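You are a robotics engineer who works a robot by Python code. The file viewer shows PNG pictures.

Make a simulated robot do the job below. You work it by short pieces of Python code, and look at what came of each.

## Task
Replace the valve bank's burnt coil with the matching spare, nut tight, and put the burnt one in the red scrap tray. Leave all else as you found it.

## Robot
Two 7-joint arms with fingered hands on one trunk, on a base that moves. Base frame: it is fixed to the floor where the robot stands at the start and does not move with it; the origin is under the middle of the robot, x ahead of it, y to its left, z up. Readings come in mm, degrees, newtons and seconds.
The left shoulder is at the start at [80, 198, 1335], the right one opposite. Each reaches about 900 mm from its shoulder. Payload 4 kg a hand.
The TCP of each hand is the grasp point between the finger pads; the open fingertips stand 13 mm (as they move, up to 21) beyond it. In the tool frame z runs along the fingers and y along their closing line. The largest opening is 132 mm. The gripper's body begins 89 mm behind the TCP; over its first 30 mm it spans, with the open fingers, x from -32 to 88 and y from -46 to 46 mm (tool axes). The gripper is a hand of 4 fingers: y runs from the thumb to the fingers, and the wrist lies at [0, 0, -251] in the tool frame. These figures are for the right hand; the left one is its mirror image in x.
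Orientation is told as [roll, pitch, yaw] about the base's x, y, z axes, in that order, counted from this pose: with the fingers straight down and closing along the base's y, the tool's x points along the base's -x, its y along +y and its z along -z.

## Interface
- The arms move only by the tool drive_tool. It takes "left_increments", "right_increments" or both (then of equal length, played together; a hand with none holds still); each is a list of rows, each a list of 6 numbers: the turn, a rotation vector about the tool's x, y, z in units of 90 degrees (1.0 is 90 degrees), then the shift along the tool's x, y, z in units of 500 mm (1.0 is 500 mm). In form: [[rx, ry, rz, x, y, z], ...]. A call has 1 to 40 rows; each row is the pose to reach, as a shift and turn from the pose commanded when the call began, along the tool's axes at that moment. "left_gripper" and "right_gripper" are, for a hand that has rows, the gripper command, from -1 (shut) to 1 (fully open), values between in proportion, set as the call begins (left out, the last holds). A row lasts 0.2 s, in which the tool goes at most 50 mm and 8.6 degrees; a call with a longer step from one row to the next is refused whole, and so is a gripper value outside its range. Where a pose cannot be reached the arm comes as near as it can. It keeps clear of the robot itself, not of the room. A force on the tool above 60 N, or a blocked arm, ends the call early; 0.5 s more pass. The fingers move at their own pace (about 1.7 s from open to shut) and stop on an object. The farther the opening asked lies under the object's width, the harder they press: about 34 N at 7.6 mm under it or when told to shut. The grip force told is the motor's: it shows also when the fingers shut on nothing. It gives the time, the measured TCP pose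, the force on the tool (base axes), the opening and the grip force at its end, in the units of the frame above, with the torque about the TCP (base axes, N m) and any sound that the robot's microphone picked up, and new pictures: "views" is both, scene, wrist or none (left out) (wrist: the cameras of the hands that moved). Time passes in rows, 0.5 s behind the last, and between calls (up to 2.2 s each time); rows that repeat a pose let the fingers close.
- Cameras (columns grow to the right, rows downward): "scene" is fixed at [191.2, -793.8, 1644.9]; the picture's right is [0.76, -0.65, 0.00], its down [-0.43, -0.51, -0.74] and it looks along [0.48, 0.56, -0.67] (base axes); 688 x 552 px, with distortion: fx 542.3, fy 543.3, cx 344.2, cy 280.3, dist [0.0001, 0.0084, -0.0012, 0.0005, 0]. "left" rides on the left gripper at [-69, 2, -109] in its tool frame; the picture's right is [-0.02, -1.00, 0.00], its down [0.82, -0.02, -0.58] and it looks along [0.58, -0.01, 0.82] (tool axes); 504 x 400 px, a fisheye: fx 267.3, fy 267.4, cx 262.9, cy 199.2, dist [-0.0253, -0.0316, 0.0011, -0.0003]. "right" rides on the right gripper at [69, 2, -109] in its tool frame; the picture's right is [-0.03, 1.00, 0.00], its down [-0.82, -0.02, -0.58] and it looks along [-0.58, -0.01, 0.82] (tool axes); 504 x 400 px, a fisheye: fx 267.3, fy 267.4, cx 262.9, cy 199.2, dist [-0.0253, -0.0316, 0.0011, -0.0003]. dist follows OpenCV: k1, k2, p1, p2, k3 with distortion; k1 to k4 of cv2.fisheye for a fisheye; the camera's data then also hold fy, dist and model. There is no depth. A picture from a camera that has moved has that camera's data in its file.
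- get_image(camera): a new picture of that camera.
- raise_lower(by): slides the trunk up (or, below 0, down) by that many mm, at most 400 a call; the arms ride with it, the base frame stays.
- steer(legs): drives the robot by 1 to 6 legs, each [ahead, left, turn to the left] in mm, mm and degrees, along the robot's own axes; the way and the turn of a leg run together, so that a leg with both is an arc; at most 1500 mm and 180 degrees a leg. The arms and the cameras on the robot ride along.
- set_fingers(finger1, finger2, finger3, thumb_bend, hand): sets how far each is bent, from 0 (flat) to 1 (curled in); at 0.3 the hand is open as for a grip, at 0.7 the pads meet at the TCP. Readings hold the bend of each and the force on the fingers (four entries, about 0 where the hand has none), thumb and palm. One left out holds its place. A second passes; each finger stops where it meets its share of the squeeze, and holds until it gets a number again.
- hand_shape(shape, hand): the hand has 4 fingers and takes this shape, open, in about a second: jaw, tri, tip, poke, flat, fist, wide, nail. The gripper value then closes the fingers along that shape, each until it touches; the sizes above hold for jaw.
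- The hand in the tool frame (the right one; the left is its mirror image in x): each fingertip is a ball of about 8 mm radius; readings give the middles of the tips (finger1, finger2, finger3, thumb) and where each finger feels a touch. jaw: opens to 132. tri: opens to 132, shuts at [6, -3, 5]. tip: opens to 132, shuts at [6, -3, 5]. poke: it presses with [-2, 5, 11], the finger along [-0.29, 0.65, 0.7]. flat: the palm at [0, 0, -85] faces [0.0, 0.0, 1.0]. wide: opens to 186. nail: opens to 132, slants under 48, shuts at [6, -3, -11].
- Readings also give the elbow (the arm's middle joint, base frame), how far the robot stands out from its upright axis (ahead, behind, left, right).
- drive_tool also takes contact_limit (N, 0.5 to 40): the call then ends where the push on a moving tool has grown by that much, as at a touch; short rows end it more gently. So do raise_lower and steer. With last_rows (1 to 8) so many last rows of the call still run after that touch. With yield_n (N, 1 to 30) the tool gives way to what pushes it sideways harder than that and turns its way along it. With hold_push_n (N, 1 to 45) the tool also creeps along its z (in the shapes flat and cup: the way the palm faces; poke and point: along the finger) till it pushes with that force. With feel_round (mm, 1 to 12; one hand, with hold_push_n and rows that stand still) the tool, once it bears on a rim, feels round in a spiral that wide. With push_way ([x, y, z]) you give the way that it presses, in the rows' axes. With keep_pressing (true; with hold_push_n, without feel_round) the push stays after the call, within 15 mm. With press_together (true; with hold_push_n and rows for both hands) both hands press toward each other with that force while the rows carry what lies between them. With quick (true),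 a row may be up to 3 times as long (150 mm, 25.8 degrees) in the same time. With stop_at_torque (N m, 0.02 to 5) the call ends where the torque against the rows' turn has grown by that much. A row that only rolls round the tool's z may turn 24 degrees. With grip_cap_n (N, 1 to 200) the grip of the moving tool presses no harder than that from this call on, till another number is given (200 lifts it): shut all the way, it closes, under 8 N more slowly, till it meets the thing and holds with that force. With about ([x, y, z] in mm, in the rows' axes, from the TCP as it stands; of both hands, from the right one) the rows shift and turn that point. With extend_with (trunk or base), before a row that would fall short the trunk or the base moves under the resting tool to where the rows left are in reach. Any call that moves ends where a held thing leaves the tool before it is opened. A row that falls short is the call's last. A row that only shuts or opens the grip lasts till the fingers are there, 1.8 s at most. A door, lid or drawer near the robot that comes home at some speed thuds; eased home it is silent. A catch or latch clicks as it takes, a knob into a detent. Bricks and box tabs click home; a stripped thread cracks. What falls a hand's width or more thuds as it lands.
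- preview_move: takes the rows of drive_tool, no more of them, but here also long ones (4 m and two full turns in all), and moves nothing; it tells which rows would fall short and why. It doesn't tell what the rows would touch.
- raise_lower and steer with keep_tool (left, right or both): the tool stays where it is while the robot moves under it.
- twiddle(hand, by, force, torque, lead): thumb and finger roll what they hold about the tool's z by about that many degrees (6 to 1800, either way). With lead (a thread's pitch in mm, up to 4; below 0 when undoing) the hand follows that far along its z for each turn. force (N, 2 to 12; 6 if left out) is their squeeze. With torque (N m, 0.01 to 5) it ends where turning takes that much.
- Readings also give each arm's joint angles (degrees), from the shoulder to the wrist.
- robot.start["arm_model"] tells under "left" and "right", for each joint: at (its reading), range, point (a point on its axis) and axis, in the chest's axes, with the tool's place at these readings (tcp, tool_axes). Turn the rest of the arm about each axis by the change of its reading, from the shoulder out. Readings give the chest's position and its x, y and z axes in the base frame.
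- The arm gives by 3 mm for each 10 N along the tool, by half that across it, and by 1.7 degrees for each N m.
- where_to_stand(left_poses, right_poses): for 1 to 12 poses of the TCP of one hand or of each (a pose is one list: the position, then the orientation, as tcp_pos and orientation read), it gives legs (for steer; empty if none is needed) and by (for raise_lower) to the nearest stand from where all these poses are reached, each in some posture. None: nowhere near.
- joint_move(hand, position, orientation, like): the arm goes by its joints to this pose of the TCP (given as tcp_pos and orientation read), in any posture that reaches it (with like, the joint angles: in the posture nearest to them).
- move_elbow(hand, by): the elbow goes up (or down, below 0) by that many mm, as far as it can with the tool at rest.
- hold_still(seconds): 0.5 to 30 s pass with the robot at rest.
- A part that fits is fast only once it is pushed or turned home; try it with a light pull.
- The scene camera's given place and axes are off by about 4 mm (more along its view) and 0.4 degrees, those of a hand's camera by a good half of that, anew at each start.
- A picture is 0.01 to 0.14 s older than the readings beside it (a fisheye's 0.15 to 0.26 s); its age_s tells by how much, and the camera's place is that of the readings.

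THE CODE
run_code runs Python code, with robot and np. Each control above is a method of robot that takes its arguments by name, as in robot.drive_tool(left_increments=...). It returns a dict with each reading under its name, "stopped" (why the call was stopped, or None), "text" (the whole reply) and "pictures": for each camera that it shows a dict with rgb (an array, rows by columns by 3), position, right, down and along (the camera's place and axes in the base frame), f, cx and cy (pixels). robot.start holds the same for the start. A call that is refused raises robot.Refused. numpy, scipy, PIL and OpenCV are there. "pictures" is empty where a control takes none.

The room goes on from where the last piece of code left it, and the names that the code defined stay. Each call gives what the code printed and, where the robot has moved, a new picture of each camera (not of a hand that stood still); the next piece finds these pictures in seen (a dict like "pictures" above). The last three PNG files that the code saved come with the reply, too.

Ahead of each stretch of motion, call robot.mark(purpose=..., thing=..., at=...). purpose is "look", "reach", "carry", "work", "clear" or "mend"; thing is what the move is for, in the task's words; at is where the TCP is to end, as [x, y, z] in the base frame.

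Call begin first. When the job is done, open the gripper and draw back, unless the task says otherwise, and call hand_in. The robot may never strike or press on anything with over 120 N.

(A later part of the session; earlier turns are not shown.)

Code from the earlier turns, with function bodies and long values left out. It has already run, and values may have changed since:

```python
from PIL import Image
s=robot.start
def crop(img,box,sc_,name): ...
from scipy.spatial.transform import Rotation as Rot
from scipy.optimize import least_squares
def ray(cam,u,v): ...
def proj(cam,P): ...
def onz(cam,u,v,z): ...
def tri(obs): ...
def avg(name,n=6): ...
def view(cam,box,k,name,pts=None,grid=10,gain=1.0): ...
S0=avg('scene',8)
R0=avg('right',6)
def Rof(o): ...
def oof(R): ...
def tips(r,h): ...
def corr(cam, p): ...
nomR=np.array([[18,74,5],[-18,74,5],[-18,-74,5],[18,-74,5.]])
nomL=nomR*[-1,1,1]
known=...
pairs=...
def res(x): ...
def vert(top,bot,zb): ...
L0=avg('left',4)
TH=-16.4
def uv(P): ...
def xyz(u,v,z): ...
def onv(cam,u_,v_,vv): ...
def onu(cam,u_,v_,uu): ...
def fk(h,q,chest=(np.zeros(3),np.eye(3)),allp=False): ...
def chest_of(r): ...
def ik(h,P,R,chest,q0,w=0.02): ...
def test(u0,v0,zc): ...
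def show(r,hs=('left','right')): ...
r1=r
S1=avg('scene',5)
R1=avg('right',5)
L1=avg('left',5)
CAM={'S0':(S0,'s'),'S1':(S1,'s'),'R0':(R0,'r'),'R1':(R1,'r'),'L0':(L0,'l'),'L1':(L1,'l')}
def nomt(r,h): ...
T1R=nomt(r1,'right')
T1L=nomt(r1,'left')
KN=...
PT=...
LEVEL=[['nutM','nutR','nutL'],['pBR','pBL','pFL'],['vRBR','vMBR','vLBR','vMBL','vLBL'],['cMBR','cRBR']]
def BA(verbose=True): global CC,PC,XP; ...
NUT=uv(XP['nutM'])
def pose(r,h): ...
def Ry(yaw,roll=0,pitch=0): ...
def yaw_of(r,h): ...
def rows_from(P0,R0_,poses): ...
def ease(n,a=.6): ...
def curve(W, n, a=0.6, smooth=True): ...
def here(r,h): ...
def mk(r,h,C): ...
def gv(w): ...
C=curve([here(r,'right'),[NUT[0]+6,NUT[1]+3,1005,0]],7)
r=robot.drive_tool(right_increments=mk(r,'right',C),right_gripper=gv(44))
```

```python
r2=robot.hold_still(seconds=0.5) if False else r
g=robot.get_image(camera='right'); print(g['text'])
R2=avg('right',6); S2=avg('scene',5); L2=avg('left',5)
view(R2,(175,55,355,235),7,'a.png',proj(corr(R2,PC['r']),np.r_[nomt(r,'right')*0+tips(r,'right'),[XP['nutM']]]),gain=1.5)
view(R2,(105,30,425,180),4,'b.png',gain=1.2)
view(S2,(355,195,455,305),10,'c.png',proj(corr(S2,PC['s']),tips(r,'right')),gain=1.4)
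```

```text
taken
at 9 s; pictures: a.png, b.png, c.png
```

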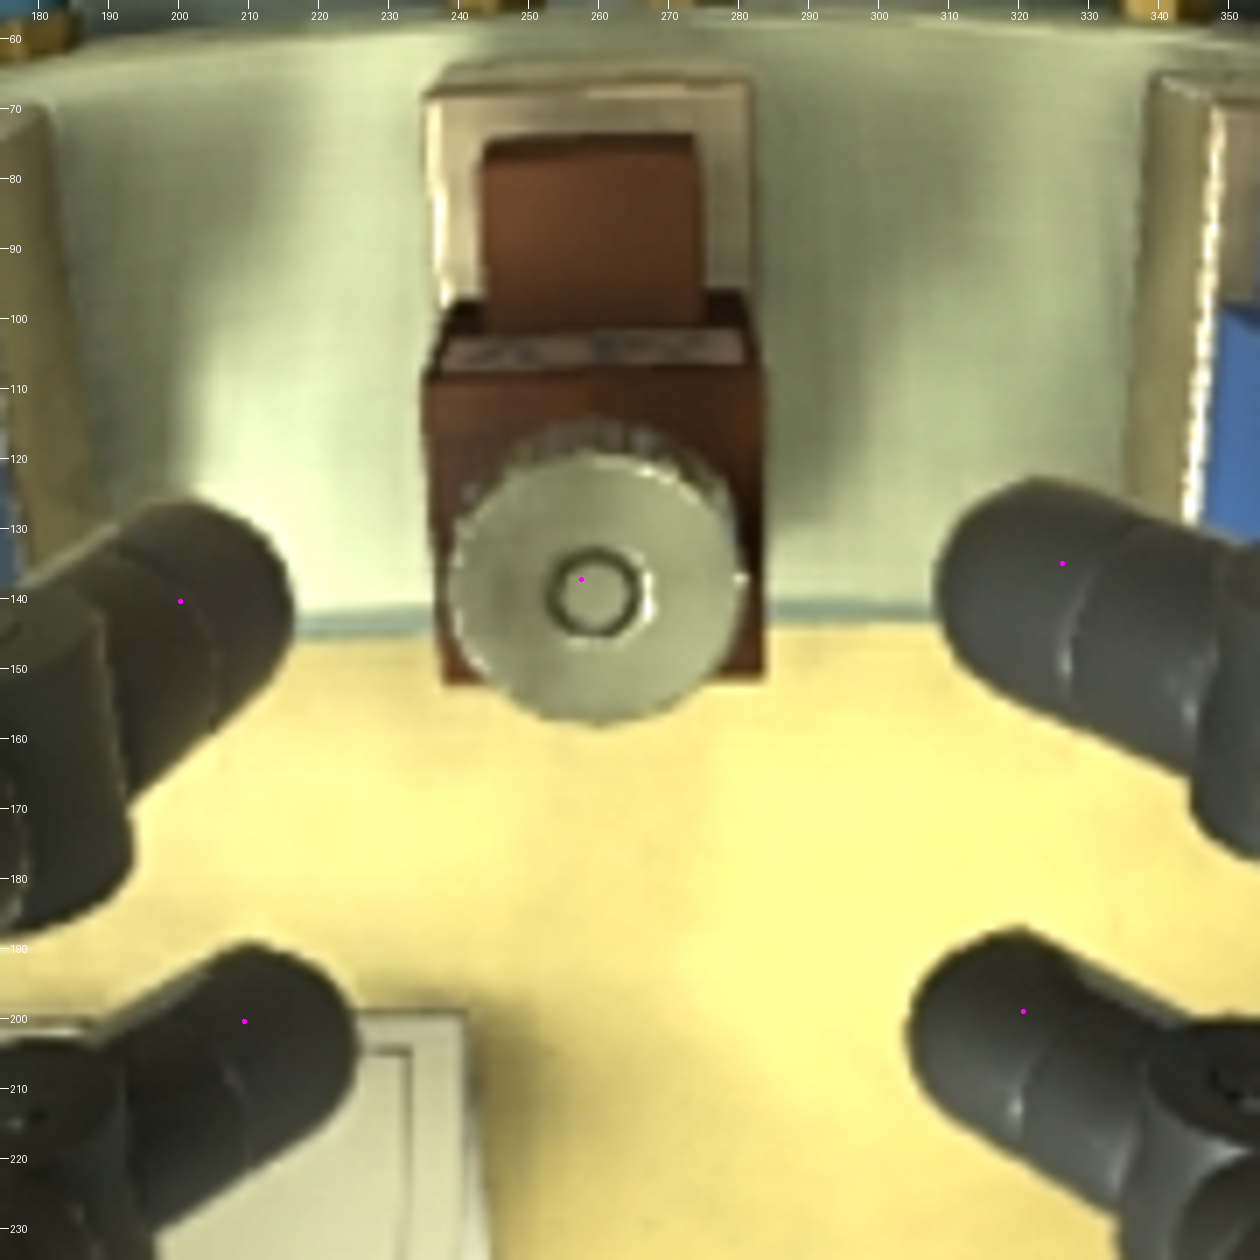

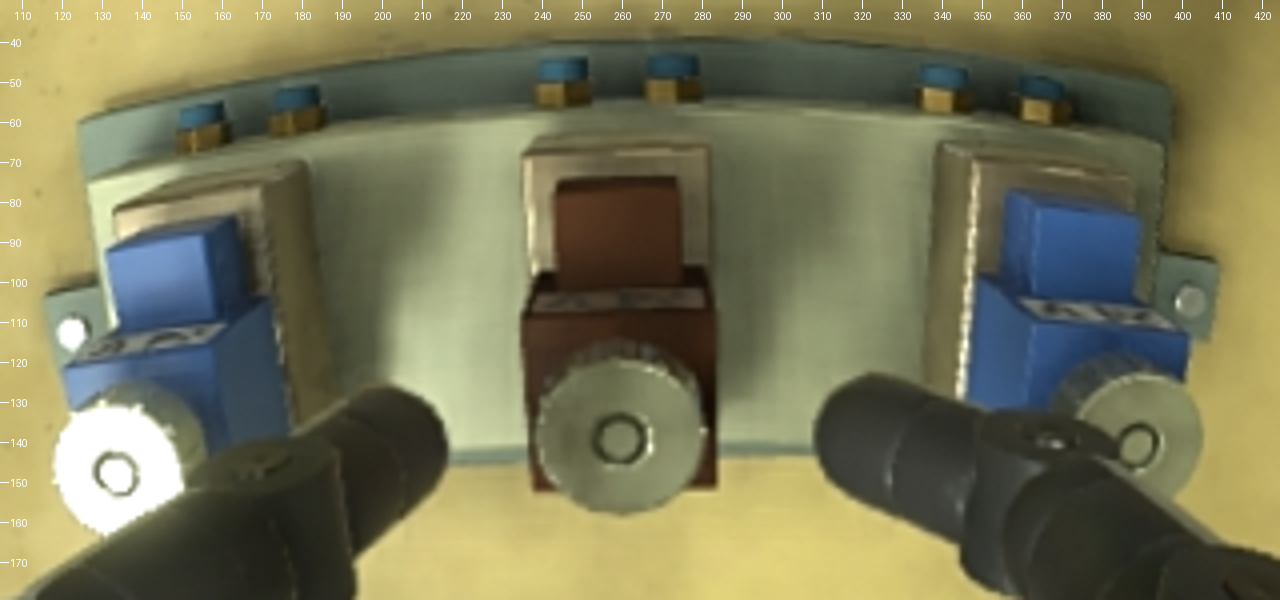

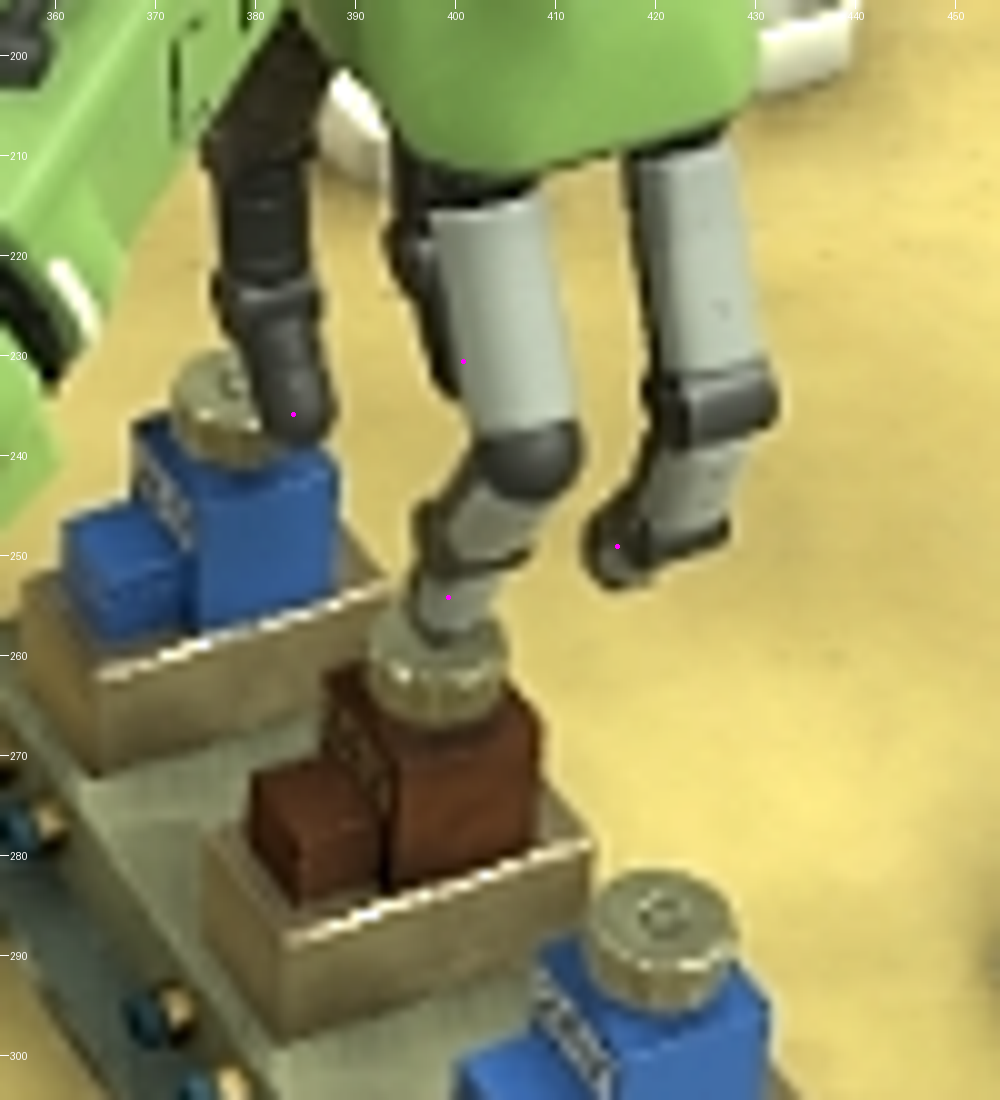

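```python
CAM['R2']=(R2,'r'); CAM['S2']=(S2,'s')
T2=np.array(r['right_tcp_pos'])+np.array([[18,29.8,5],[-18,29.8,5],[-18,-29.8,5],[18,-29.8,5]])@Rof(r['right_orientation']).T
KN+=[('R2',T2[0],(324.5,139),1.5),('R2',T2[1],(318.3,201.3),1.5),('R2',T2[2],(211.7,203.3),1.5),('R2',T2[3],(200,142.2),1.5)]
for n,p in {'nutM':(259.3,139.2),'nutR':(133.3,147.7),'nutL':(389,140),'screwR':(122.5,112.7),'pFL':(397,51.5),'cMBR':(238,152.3)}.items(): PT[n]['R2']=p
PT['screwL']={'L1':(320,47.8),'R2':(401.7,104.3)}
PT['pFR']={'S0':(402,356.5),'R2':(124,59.7)}
PT['vMFR']={'S0':(383.3,288.5),'R2':(235.3,68)}
PT['vMFL']={'S0':(374.5,278),'R2':(282,65.5)}
PT['cMFR']={'R1':(419,22.5),'R2':(234.8,108.2)}
PT['cMFL']={'S0':(386.8,262.3),'R2':(283.7,106.6)}
PT['cMBL']={'L1':(462,71),'R2':(283.7,151.6)}
LEVEL=[['nutM','nutR','nutL'],['pBR','pBL','pFL','pFR'],['vRBR','vMBR','vLBR','vMBL','vLBL','vMFR','vMFL'],['cMBR','cRBR','cMFR','cMFL','cMBL']]
BA()
zn=XP['nutM'][2]
e=np.array([uv(onz(CC['R2'],*p,zn)) for p in [(238.5,139),(280.5,138),(260,118.8),(260,158.3)]]); print(e,e[1,1]-e[0,1],e[3,0]-e[2,0])
e=np.array([uv(onz(CC['R2'],*p,zn)) for p in [(252.5,139.2),(266.3,139.2),(254.5,139.2),(264.2,139.2)]]); print(e)
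print('conn',[uv(onz(CC['R2'],*p,938)) for p in [(243.3,77),(274,75.5)]])
view(S0,(384,248,414,278),30,'a.png',grid=2,gain=1.3); view(R1,(415,22,465,72),18,'b.png',grid=5,gain=1.3)
```

```text
{'s': array([-0.57, -0.09,  0.31, -0.81,  2.51,  8.47]), 'r': array([-0.43, -0.25, -0.05, -0.15,  2.41,  1.29]), 'l': array([ 0.05, -0.14, -0.06,  0.5 ,  1.34,  2.67])} rms 0.4901868915257951
nutM [817.23 -27.54 965.89] {'S0': (-0.2, -0.2), 'R1': (-0.0, 0.4), 'L1': (-0.2, 0.0), 'R2': (-0.2, -0.1)}
nutR [ 817.17 -112.26  965.91] {'S0': (-0.4, -0.2), 'R1': (-0.2, 0.5), 'R2': (-0.1, -0.3)}
nutL [816.98  57.35 965.88] {'S0': (-0.3, 0.1), 'L1': (-0.1, 0.3), 'R2': (-0.1, 0.5)}
screwR [ 817.5  -179.77  858.37] {'S0': (0.2, -0.2), 'R1': (-0.2, 0.1), 'R2': (0.1, -0.6)}
pBR [ 866.28 -166.81  859.47] {'S0': (0.1, -0.5), 'R1': (-0.3, -0.3), 'L1': (-0.1, -0.1)}
pBL [866.09 111.79 859.54] {'R1': (-0.2, -0.4), 'L1': (-0.1, -0.3)}
pFL [758.37 110.48 859.54] {'S0': (0.0, -0.5), 'R0': (0.2, -0.2), 'L1': (-0.1, -0.7), 'R2': (-0.4, -0.6)}
mBR [ 851.53 -151.82  885.97] {'S0': (0.2, 0.0), 'R1': (0.1, -0.1)}
vRBR [ 845.85 -129.16  916.51] {'S0': (-0.3, 0.2), 'R1': (-0.0, 0.2)}
vMBR [846.29 -44.06 916.52] {'S0': (-0.2, 0.2), 'R1': (-0.1, 0.3), 'L1': (-0.2, 0.2)}
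vLBR [846.75  40.51 916.46] {'S0': (-0.2, 0.2), 'R1': (0.1, 1.1), 'L1': (0.1, 0.5)}
vMBL [845.89 -10.65 916.5 ] {'R1': (-0.1, 0.1), 'L1': (-0.1, 0.2)}
vLBL [845.98  73.57 916.49] {'R1': (-0.0, 0.1), 'L1': (-0.0, 0.1)}
cMBR [833.53 -42.91 950.51] {'S0': (-0.1, 0.4), 'R1': (0.3, -0.4), 'R2': (0.0, 0.7)}
cRBR [ 832.68 -127.86  950.58] {'S0': (0.1, 0.5), 'R1': (0.2, -0.0)}
tab [629.09 466.58 850.43] {'S0': (0.1, 0.1), 'R0': (0.3, 0.0)}
fit0 [762.02  68.72 875.69] {'S0': (0.0, 0.2), 'R0': (0.2, 0.3)}
fit1 [762.37  44.53 876.27] {'S0': (0.0, 0.1), 'R0': (0.1, 0.1)}
fit2 [762.52 -15.89 876.38] {'S0': (-0.0, 0.2), 'R0': (0.1, 0.3)}
fit3 [762.56 -40.34 875.7 ] {'S0': (0.0, -0.0), 'R0': (-0.0, -0.1)}
screwL [817.44 123.76 858.06] {'L1': (-0.0, 0.0), 'R2': (-0.0, 0.0)}
pFR [ 758.49 -166.78  859.48] {'S0': (0.0, -0.1), 'R2': (-0.1, -0.1)}
vMFR [778.9  -44.63 916.48] {'S0': (-0.3, -0.0), 'R2': (-0.1, 0.2)}
vMFL [777.88 -10.43 916.45] {'S0': (0.1, -0.4), 'R2': (-0.1, -0.2)}
cMFR [801.13 -42.65 950.59] {'R1': (-0.3, 0.2), 'R2': (0.1, -0.2)}
cMFL [801.25 -11.75 950.48] {'S0': (-0.4, -0.6), 'R2': (-0.3, 0.1)}
cMBL [833.16 -11.44 950.54] {'L1': (0.5, -0.4), 'R2': (0.1, -0.3)}
[('S0', (-0.1, 0.5)), ('S0', (0.1, -0.0)), ('S0', (0.0, -0.1)), ('S0', (0.0, 0.1)), ('S0', (-0.0, 0.4)), ('S0', (0.2, -0.4)), ('R0', (2.7, 0.7)), ('R0', (2.2, -1.7)), ('R0', (-0.1, -1.0)), ('R0', (-0.0, 1.1)), ('S1', (0.9, 0.2)), ('S1', (0.7, 0.3)), ('S1', (0.1, 1.2)), ('S1', (0.5, 0.8)), ('S1', (0.7, 0.2)), ('S1', (0.8, -0.5)), ('S1', (0.2, -0.5)), ('L1', (0.2, 1.3)), ('L1', (0.7, -0.3)), ('L1', (0.5, -1.0)), ('L1', (1.6, 1.7)), ('R2', (1.6, -0.1)), ('R2', (1.5, -0.6)), ('R2', (-1.8, -0.6)), ('R2', (0.2, -0.6))]
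[[816.73 -40.04 965.89]
 [816.83 -14.52 965.89]
 [804.16 -26.52 965.89]
 [830.43 -27.42 965.89]] 25.516204717907787 26.263578134945988
[[817.2  -31.52 965.89]
 [817.45 -23.15 965.89]
 [817.24 -30.31 965.89]
 [817.41 -24.42 965.89]]
conn [array([782.79, -37.25, 938.  ]), array([782.43, -17.03, 938.  ])]
at 9 s; pictures: a.png, b.png
```

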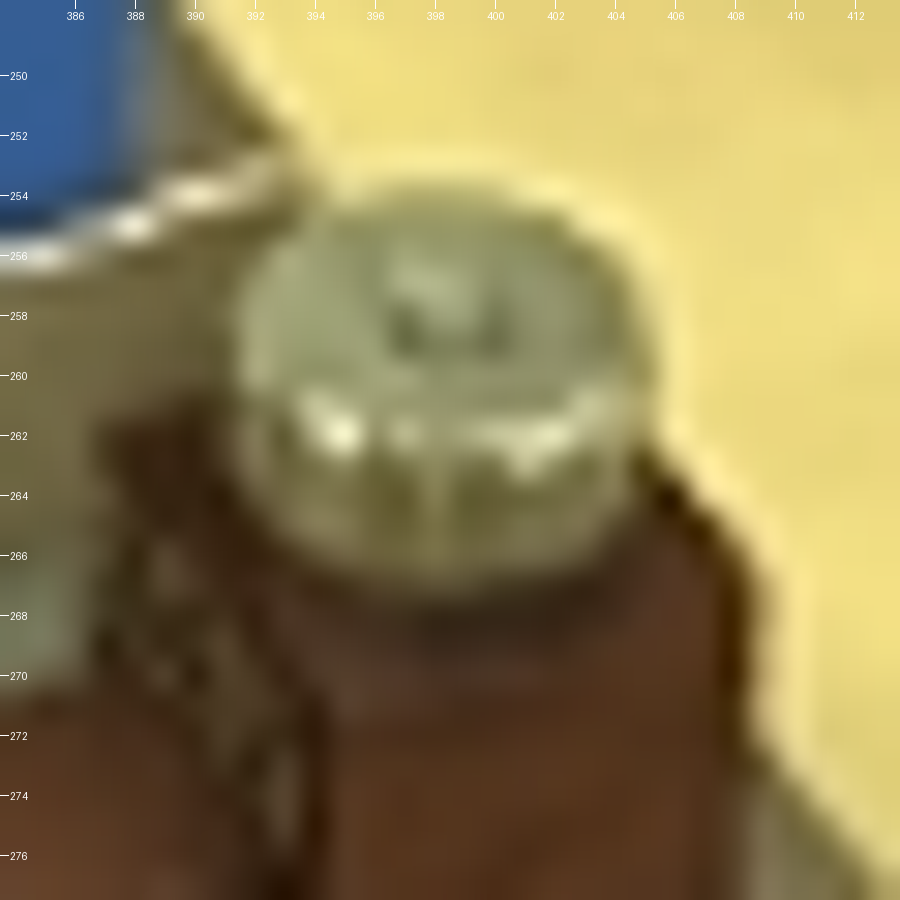

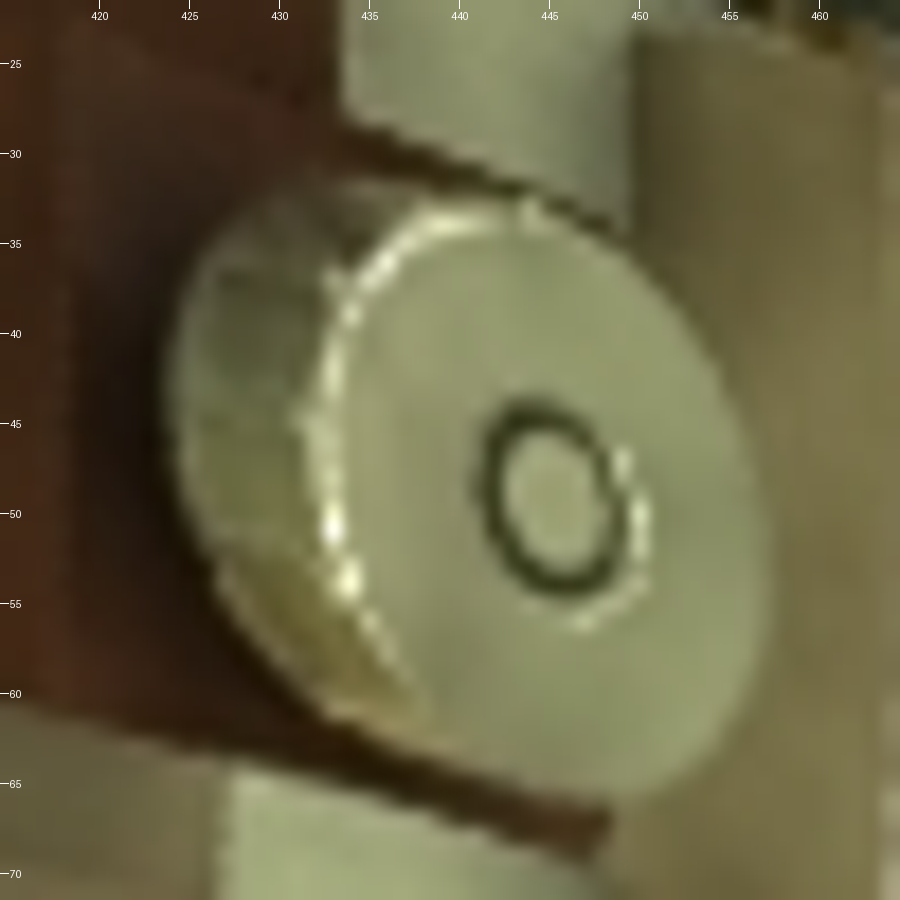

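```python
NUT=uv(XP['nutM'])
def circ(c,rad,z,n=40): return np.array([xyz(c[0]+rad*np.cos(a),c[1]+rad*np.sin(a),z) for a in np.linspace(0,2*np.pi,n,endpoint=False)])
for zb in (954,956):
    P=np.r_[circ(NUT,13,965.9),circ(NUT,13,zb)]
    view(R1,(415,22,465,72),14,'a%d.png'%zb,proj(CC['R1'],P),grid=5,gain=1.3)
    print(zb,proj(CC['S0'],circ(NUT,13,zb))[:,1].max(),proj(CC['R1'],circ(NUT,13,zb))[:,0].min(),proj(CC['R2'],circ(NUT,13,zb))[:,1].min())
ch=chest_of(r); q0=np.array(r['right_joint angles'])
for y in (-90,0,90,180,200):
    q,e=ik('right',xyz(NUT[0],NUT[1],965),Ry(y),ch,q0-np.r_[np.zeros(6),y]); print(y,q.round(0),round(e,1))
```

```text
954 267.4672171262745 423.18099433545734 113.1367943570849
956 266.6755869682547 424.58033346762613 114.0595409808834
-90 [-30. -24.  62.  74. 121. 146. 151.] 0.0
0 [-30. -24.  62.  74. 121. 146.  61.] 0.0
90 [-30. -24.  62.  74. 121. 146. -29.] 0.0
180 [ -30.  -24.   62.   74.  121.  146. -119.] 0.0
200 [ -30.  -24.   62.   74.  121.  146. -139.] 0.0
at 9 s; pictures: a954.png, a956.png
```

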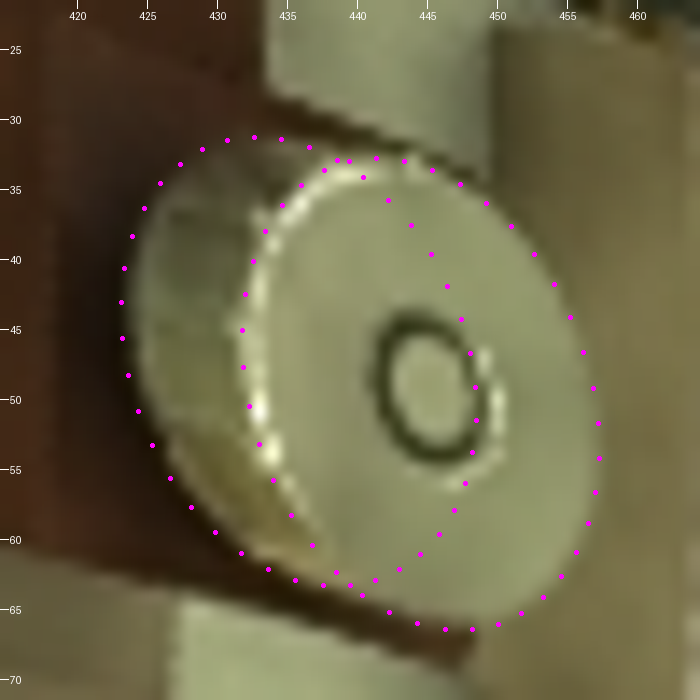

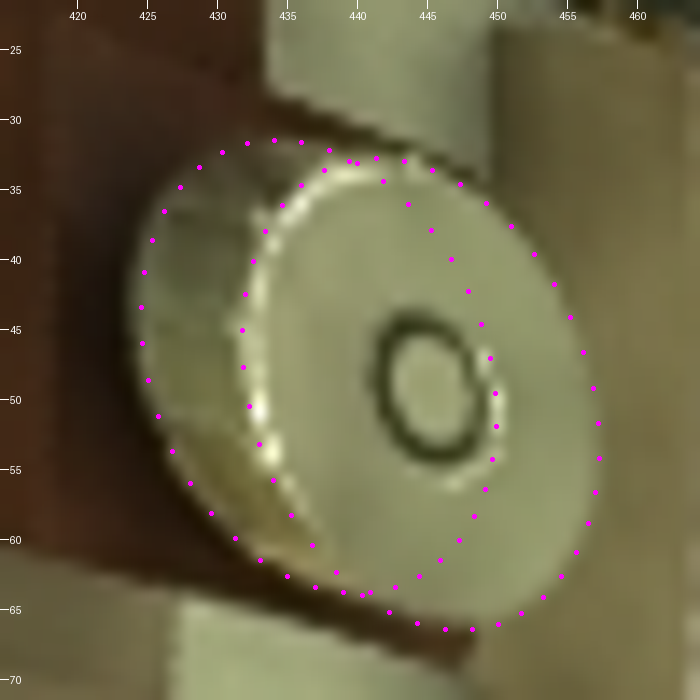

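```python
PX=17.8
robot.mark(purpose='reach',thing='nut of the burnt coil',at=xyz(NUT[0]+PX,NUT[1],965.5).tolist())
C=curve([here(r,'right'),[NUT[0]+PX,NUT[1],985,0],[NUT[0]+PX,NUT[1],965.5,0]],6)
r=robot.drive_tool(right_increments=mk(r,'right',np.r_[C,C[-1:]]),right_gripper=gv(38),views='none'); show(r,['right']); print(r['right_fingertips'],r['right_finger forces'])
R3=avg('right',4); c=corr(R3,PC['r'])
view(R3,(185,75,345,235),7,'a.png',proj(c,np.r_[tips(r,'right'),circ(NUT,13,965.9),[XP['nutM']]]),gain=1.5)
print([uv(t) for t in tips(r,'right')])
```

```text
t 10.3 stopped None
right uvz [835.77 -27.86 965.9 ] ori [ 0.2 -0.3  0.3] F [-0.3, 0.1, 0.3] M [-0.05, 0.03, -0.02] w 38.2 gf 0.1 q [-28.2, -15.9, 51.4, 78.5, 118.1, 150.1, 55.9]
[[17.7, 26.9, 4.0], [-17.9, 27.1, 5.4], [-18.7, -27.3, 4.7], [18.4, -26.8, 5.2]] [0.1, 0.1, 0.0, 0.0, 0.0, 0.0]
[array([817.95,  -1.04, 961.9 ]), array([853.56,  -0.65, 960.69]), array([854.64, -55.05, 961.2 ]), array([817.54, -54.74, 960.51])]
at 10 s; pictures: scene, right, a.png
```

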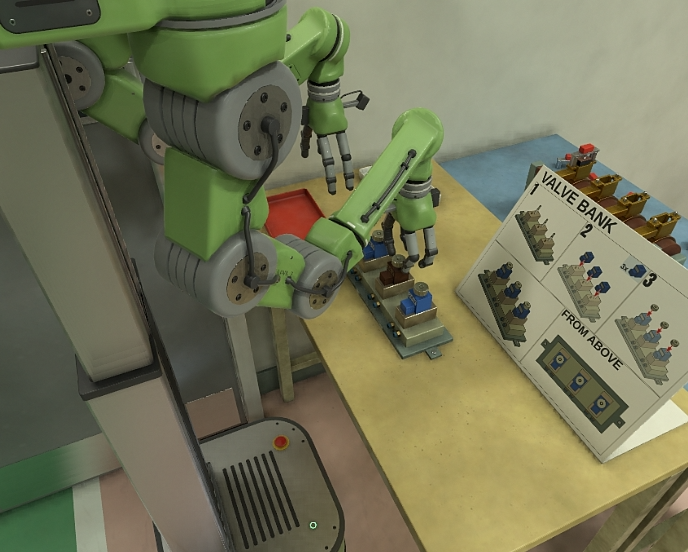

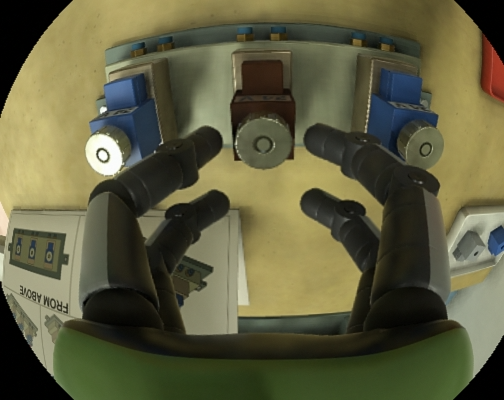

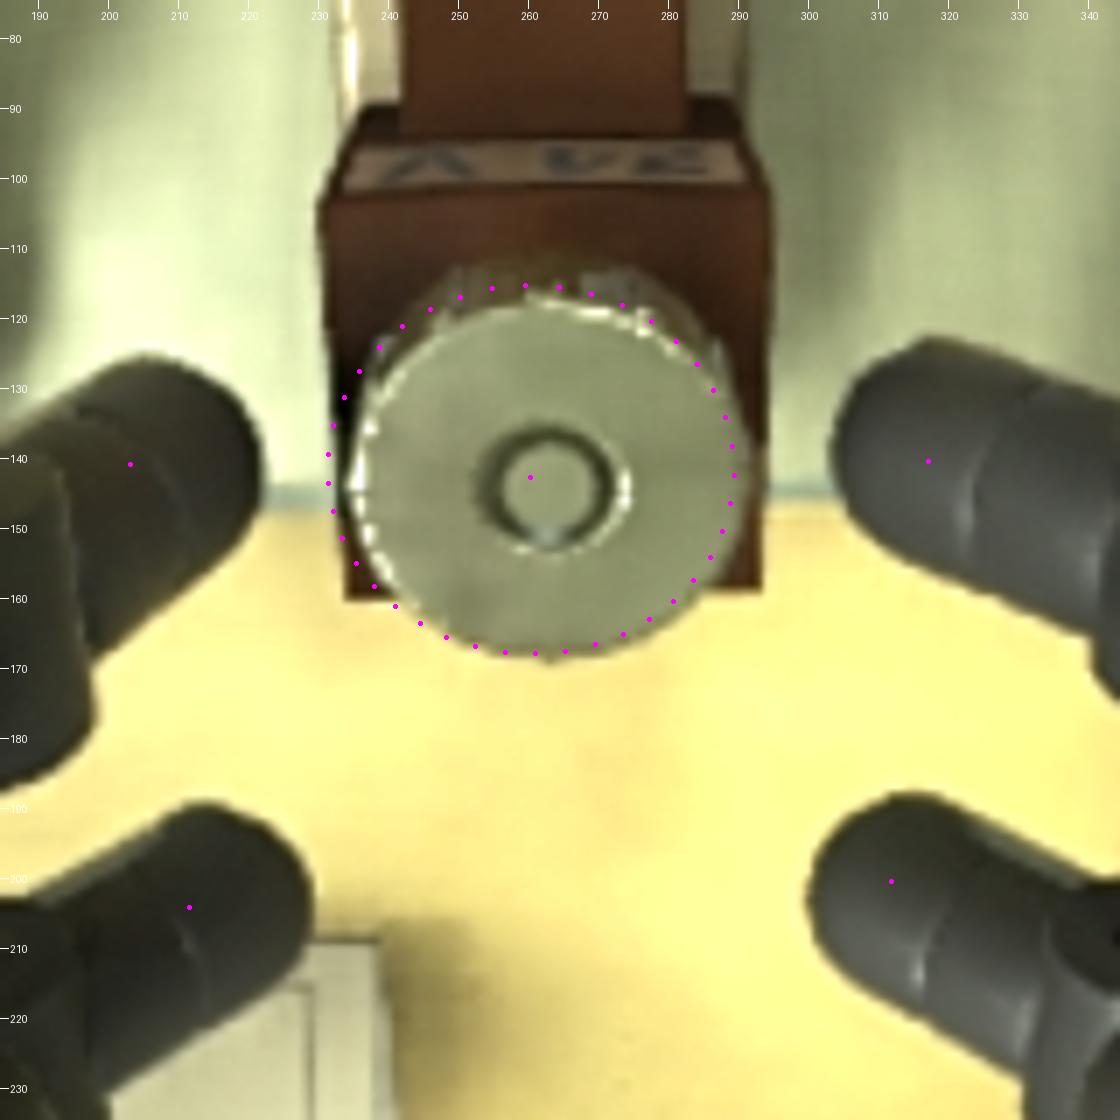

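```python
def axis_torque(r,h='right',px=PX):
    P,R=pose(r,h); a=R@np.array([px,0,0]); F=np.array(r[h+'_wrist_force']); M=np.array(r[h+'_moment'])
    return (M-np.cross(a/1000,F))[2]
def rs(r,h='right',px=PX):
    P,R=pose(r,h); F=np.array(r[h+'_wrist_force'])
    print('t',r['time_s'],r['stopped'],'pinch',uv(P+R@[px,0,0]),'yaw %.1f'%yaw_of(r,h),'F',uv(F),'Tz %.3f'%axis_torque(r,h,px),'w',r[h+'_grip_width'],'gf',r[h+'_gripper_force'],'ff',r[h+'_finger forces'],'j7',r[h+'_joint angles'][6], {k:v for k,v in r.items() if 'sound' in k or 'heard' in k})
robot.mark(purpose='work',thing='nut of the burnt coil',at=r['right_tcp_pos'])
r=robot.drive_tool(right_increments=[[0]*6],right_gripper=gv(17),views='none'); rs(r); print(r['right_fingertips'])
G0=avg('right',3); view(G0,(185,75,345,235),6,'a.png',gain=1.5)
```

```text
t 11.6 None pinch [816.3  -28.72 964.71] yaw 0.5 F [-4.89  0.33 -0.2 ] Tz 0.037 w 20.1 gf 19.7 ff [22.3, 0.0, 0.0, 0.0, 22.3, 0.0] j7 56.0 {}
[[17.8, 16.5, 3.9], [-17.7, 5.0, 0.4], [-18.0, -4.5, -0.8], [19.4, -16.1, 3.3]]
at 12 s; pictures: scene, right, a.png
```

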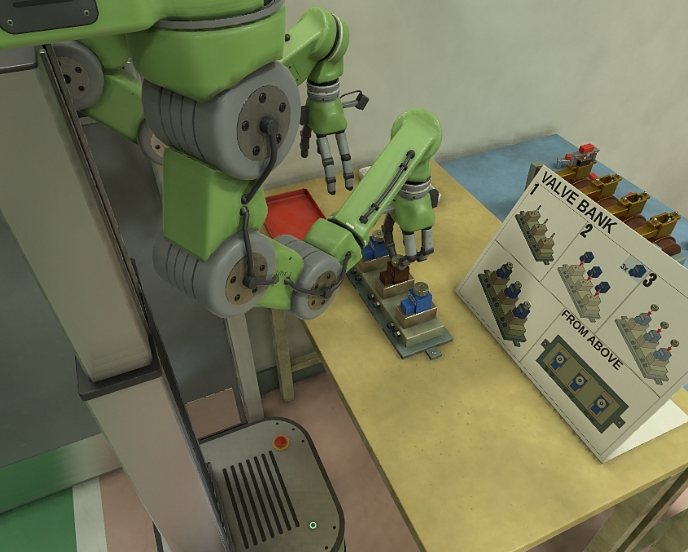

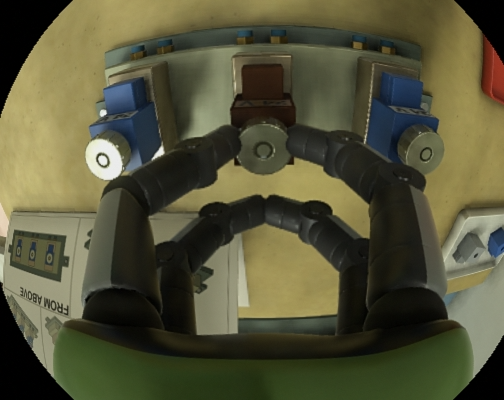

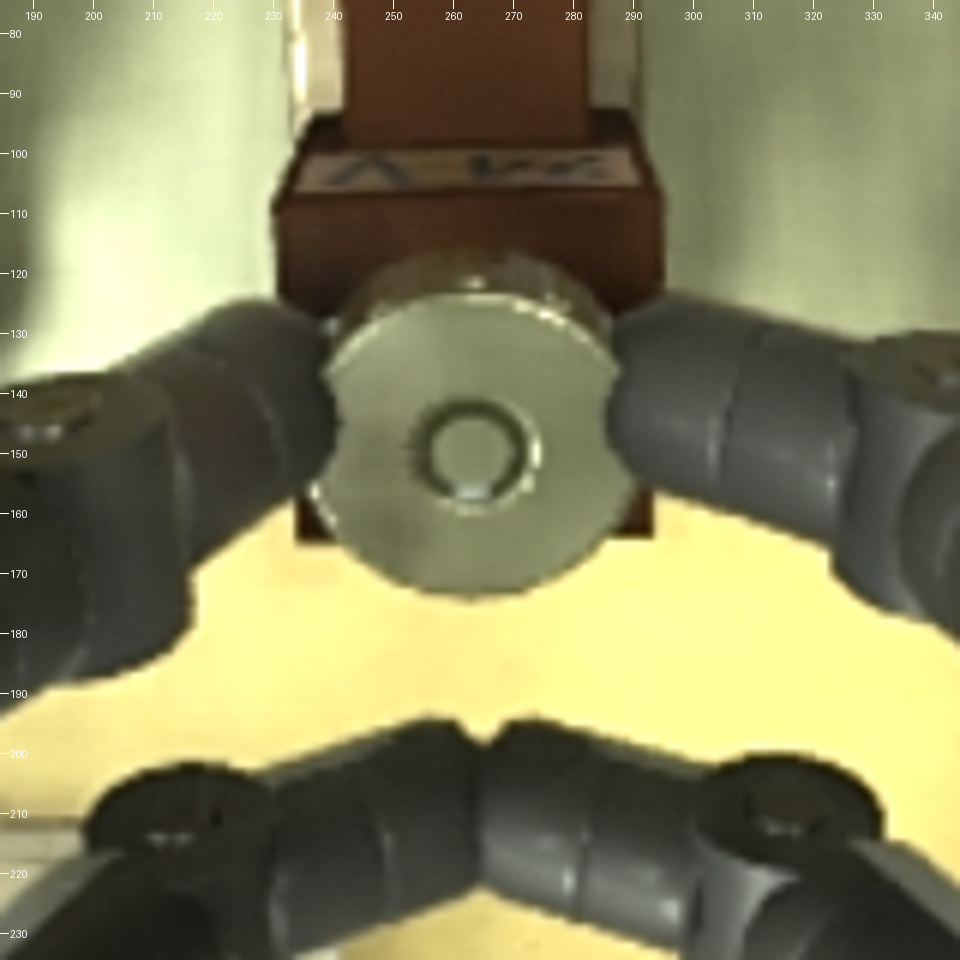

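```python
def cam_in_tool(cam,r,h):
    P,R=pose(r,h); c=dict(cam); c['position']=R.T@(np.array(cam['position'])-P)
    for k in ('right','down','along'): c[k]=R.T@np.array(cam[k])
    return c
for cam,rr in [(R0,s),(R1,r1),(R2,r2),(G0,r)]:
    c=cam_in_tool(cam,rr,'right'); print(c['position'],c['right']*100,c['along']*100, cam['age_s'])
TCR=corr(cam_in_tool(G0,r,'right'),PC['r'])
def onz_t(c,u_,v_,z): o,d=ray(c,u_,v_); return o+d*(z-o[2])/d[2]
for z in (-2,-1,0): print(onz_t(TCR,262.9,149.7,z), onz_t(TCR,262.7,144,z))
print(uv(onz(corr(G0,PC['r']),262.9,149.7,965.9)),uv(onz(corr(R3,PC['r']),262.7,144,965.9)))
print(r['text'])
```

```text
[  68.89    0.83 -109.78] [-2.74 99.97 -0.21] [-57.86  -1.42  81.55] 0.244
[  70.74    3.12 -108.9 ] [-2.47 99.97 -0.03] [-57.67  -1.4   81.68] 0.248
[  68.75    2.16 -109.86] [-2.38 99.97  0.04] [-57.89  -1.41  81.53] 0.25
[  68.71    4.14 -108.75] [-2.82 99.96  0.16] [-57.9   -1.77  81.52] 0.237
[15.63  1.79 -2.  ] [18.4   1.79 -2.  ]
[15.16  1.77 -1.  ] [17.96  1.77 -1.  ]
[14.69  1.76  0.  ] [17.52  1.75  0.  ]
[818.83 -26.92 965.9 ] [817.89 -26.5  965.9 ]
time_s: 11.6
left_tcp_pos: [780.9, -36.1, 1060.7]
left_orientation: [-0.1, 0.0, -16.6]
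left_wrist_force: [0.3, -0.1, 0.5]
left_mean force: [-0.16, -0.05, -0.17]
left_moment: [-0.01, -0.02, 0.02]
left_grip_width: 131.5
left_gripper_force: 0.2
left_shape: jaw
left_bend: [0.3, 0.3, 0.3, 0.3]
left_finger forces: [0.0, 0.0, 0.0, 0.0, 0.1, 0.0]
left_fingertips: [[-17.5, 73.5, 4.7], [17.6, 74.3, 5.3], [18.3, -74.0, 5.6], [-18.2, -73.6, 4.7]]
left_joint angles: [-0.7, -62.6, 93.9, 86.5, 72.9, -162.6, 163.7]
left_elbow: [507.0, 49.7, 1201.5]
right_tcp_pos: [792.1, -262.9, 964.8]
right_orientation: [0.2, -0.3, -15.9]
right_wrist_force: [-4.6, 1.7, -0.2]
right_mean force: [-1.48, 0.55, 0.04]
right_moment: [0.0, -0.01, 0.03]
right_grip_width: 20.1
right_gripper_force: 19.7
right_shape: tip
right_bend: [0.65, 0.73, 0.73, 0.63]
right_finger forces: [22.3, 0.0, 0.0, 0.0, 22.3, 0.0]
right_fingertips: [[17.8, 16.5, 3.9], [-17.7, 5.0, 0.4], [-18.0, -4.5, -0.8], [19.4, -16.1, 3.3]]
right_touch: [[16.4, 14.0, 3.4], -, -, [17.4, -12.6, 4.2]]
right_joint angles: [-28.3, -16.0, 51.3, 78.6, 118.2, 150.0, 56.0]
right_elbow: [503.3, -322.0, 1126.7]
right joints allow a turn about the tool's z of: [120.0, -240.0]
trunk travel left (down, up): [-810.0, 30.0]
robot x, y, heading: [402.8, -131.0, -16.8]
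stands out: [468.0, 275.0, 278.0, 296.0]
chest position: [404.0, -127.0, 1404.0]
chest axes: [[0.9586, -0.2848, -0.0002], [0.2848, 0.9586, -0.0004], [0.0003, 0.0003, 1.0]]
at 12 s; pictures: none, as the robot has not moved
```

```python
AX=[16.3,-0.3,0]
def turn_rows(deg,n,dz=0,a=0):
    return [[0,0,deg*t/90,0,0,dz*t/500] for t in ease(n,a)]
r=robot.drive_tool(right_increments=turn_rows(-4,2),about=AX,views='none'); rs(r,px=16); print(r['right_fingertips'])
r=robot.drive_tool(right_increments=turn_rows(-5,2),about=AX,views='none'); rs(r,px=16); print(r['right_fingertips'])
```

```text
t 12.5 None pinch [819.05 -26.47 964.94] yaw 4.3 F [-4.1   0.46  2.  ] Tz 0.042 w 18.0 gf 8.1 ff [9.2, 0.0, 0.1, 0.1, 10.9, 0.0] j7 52.5 {}
[[17.8, 16.6, 4.8], [-18.2, 6.2, 0.4], [-18.2, -5.8, 1.0], [19.2, -18.3, 4.6]]
t 13.4 None pinch [817.98 -27.88 966.2 ] yaw 9.2 F [-3.9  -0.21  2.6 ] Tz -0.013 w 18.6 gf 7.5 ff [6.5, 0.0, 0.0, 0.1, 7.4, 0.0] j7 48.1 {}
[[18.5, 17.9, 6.0], [-17.6, 7.8, 1.6], [-18.3, -7.2, 1.7], [18.5, -17.8, 4.6]]
at 13 s; pictures: scene, right
```

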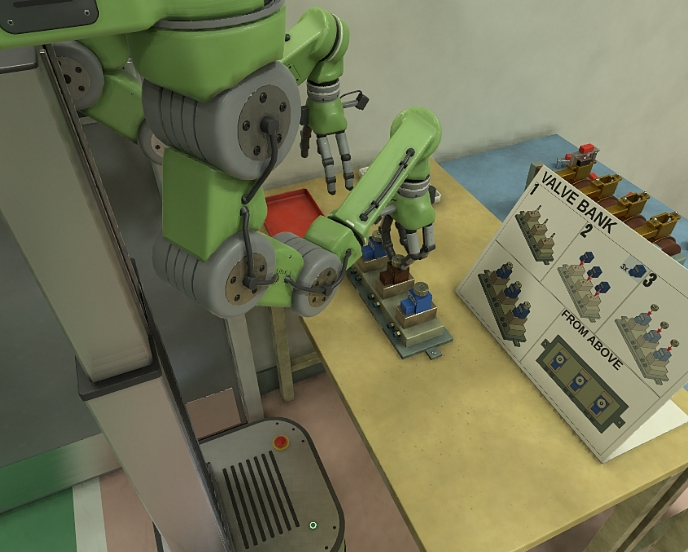

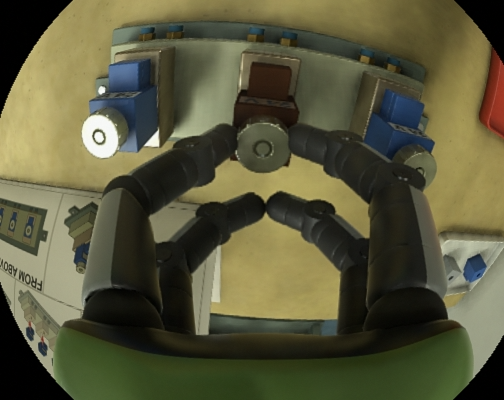

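```python
G1=avg('right',3)
r=robot.drive_tool(right_increments=turn_rows(-16,5),right_gripper=-1,grip_cap_n=25,about=AX,views='none'); rs(r,px=16); print(r['right_fingertips'],r['right_touch'],r['right_moment'])
G2=avg('right',3)
def multi(cams,box,k,name,gain=1.4):
    ims=[Image.fromarray(np.clip(c['rgb']*gain,0,255).astype(np.uint8)).crop(box).resize(((box[2]-box[0])*k,(box[3]-box[1])*k),Image.BICUBIC) for c in cams]
    W=Image.new('RGB',(sum(i.width for i in ims),ims[0].height)); x=0
    for i in ims: W.paste(i,(x,0)); x+=i.width
    W.save(name)
multi([G0,G1,G2],(222,100,304,185),6,'a.png')
```

```text
t 14.8 None pinch [816.58 -29.28 965.44] yaw 25.2 F [-6.65 -1.12  0.6 ] Tz -0.001 w 16.9 gf 25.1 ff [23.9, 0.0, 0.0, 0.0, 23.5, 0.0] j7 34.3 {}
[[18.5, 17.4, 5.1], [-18.1, 4.8, 0.8], [-17.6, -5.0, 1.1], [19.4, -15.8, 3.7]] [[16.7, 12.2, 5.1], None, None, [17.1, -12.9, 4.1]] [0.0, 0.03, -0.03]
at 15 s; pictures: scene, right, a.png
```

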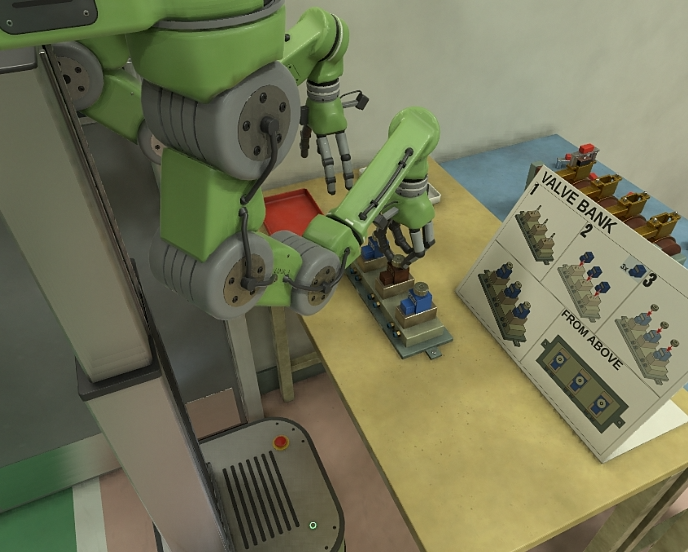

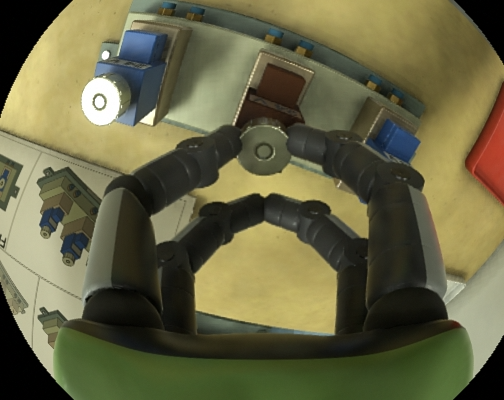

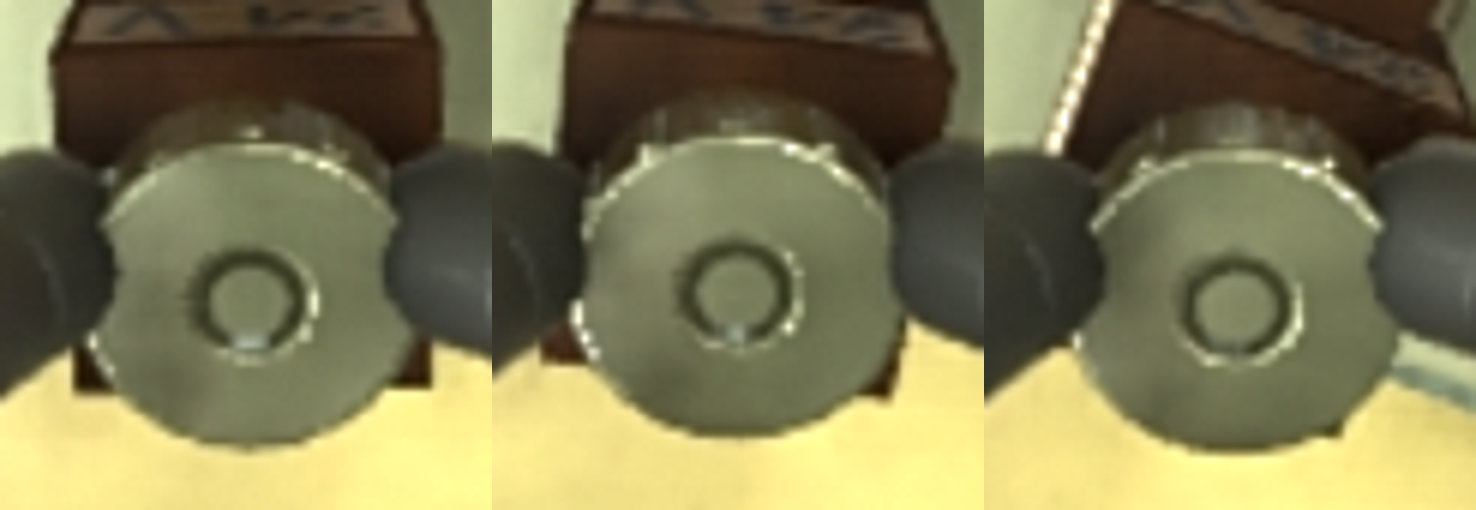

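```python
rows=turn_rows(-195,12,dz=-1.0,a=.35)
try:
    r=robot.drive_tool(right_increments=rows+rows[-1:]*2,right_gripper=-1,grip_cap_n=12,about=AX,views='none')
    rs(r,px=16); print(r['right_fingertips'],r['right_touch'],r['right_mean force'])
    G3=avg('right',3); multi([G2,G3],(222,100,304,185),7,'a.png')
except robot.Refused as e: print('refused',e)
```

```text
refused row 1 steps farther than a row can; nothing moved
at 15 s; pictures: scene
```

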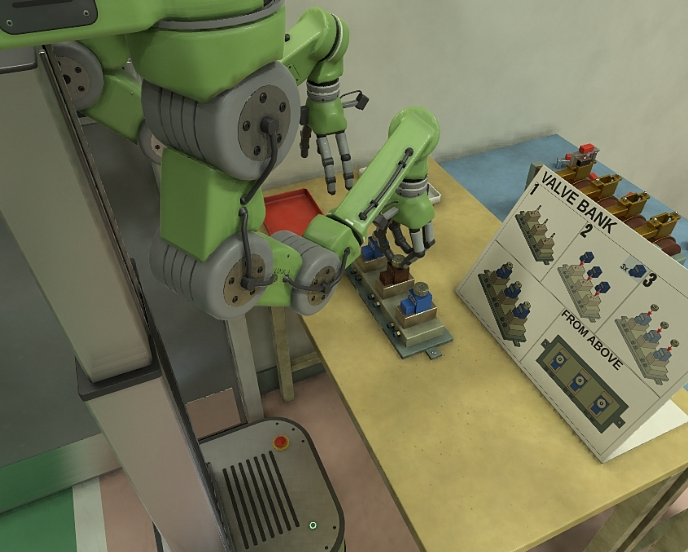

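```python
rows=turn_rows(-195,24,dz=-1.0,a=0.04)
r=robot.drive_tool(right_increments=rows+rows[-1:]*2,right_gripper=-1,grip_cap_n=12,about=AX,views='none')
rs(r,px=16); print(r['right_fingertips'],r['right_touch'],r['right_mean force'])
G3=avg('right',3); multi([G2,G3],(222,100,304,185),7,'a.png')
```

```text
t 20.4 None pinch [820.81 -26.47 967.41] yaw -139.8 F [1.29 3.4  1.6 ] Tz -0.058 w 15.9 gf 11.6 ff [10.8, 0.0, 0.1, 0.0, 12.5, 0.1] j7 -148.9 {}
[[18.8, 16.0, 4.2], [-17.5, 6.1, 2.1], [-18.0, -6.0, 2.5], [18.1, -17.8, 5.5]] [[16.4, 11.1, 4.4], None, None, [16.7, -12.3, 4.7]] [3.0, 3.14, 0.65]
at 20 s; pictures: scene, right, a.png
```

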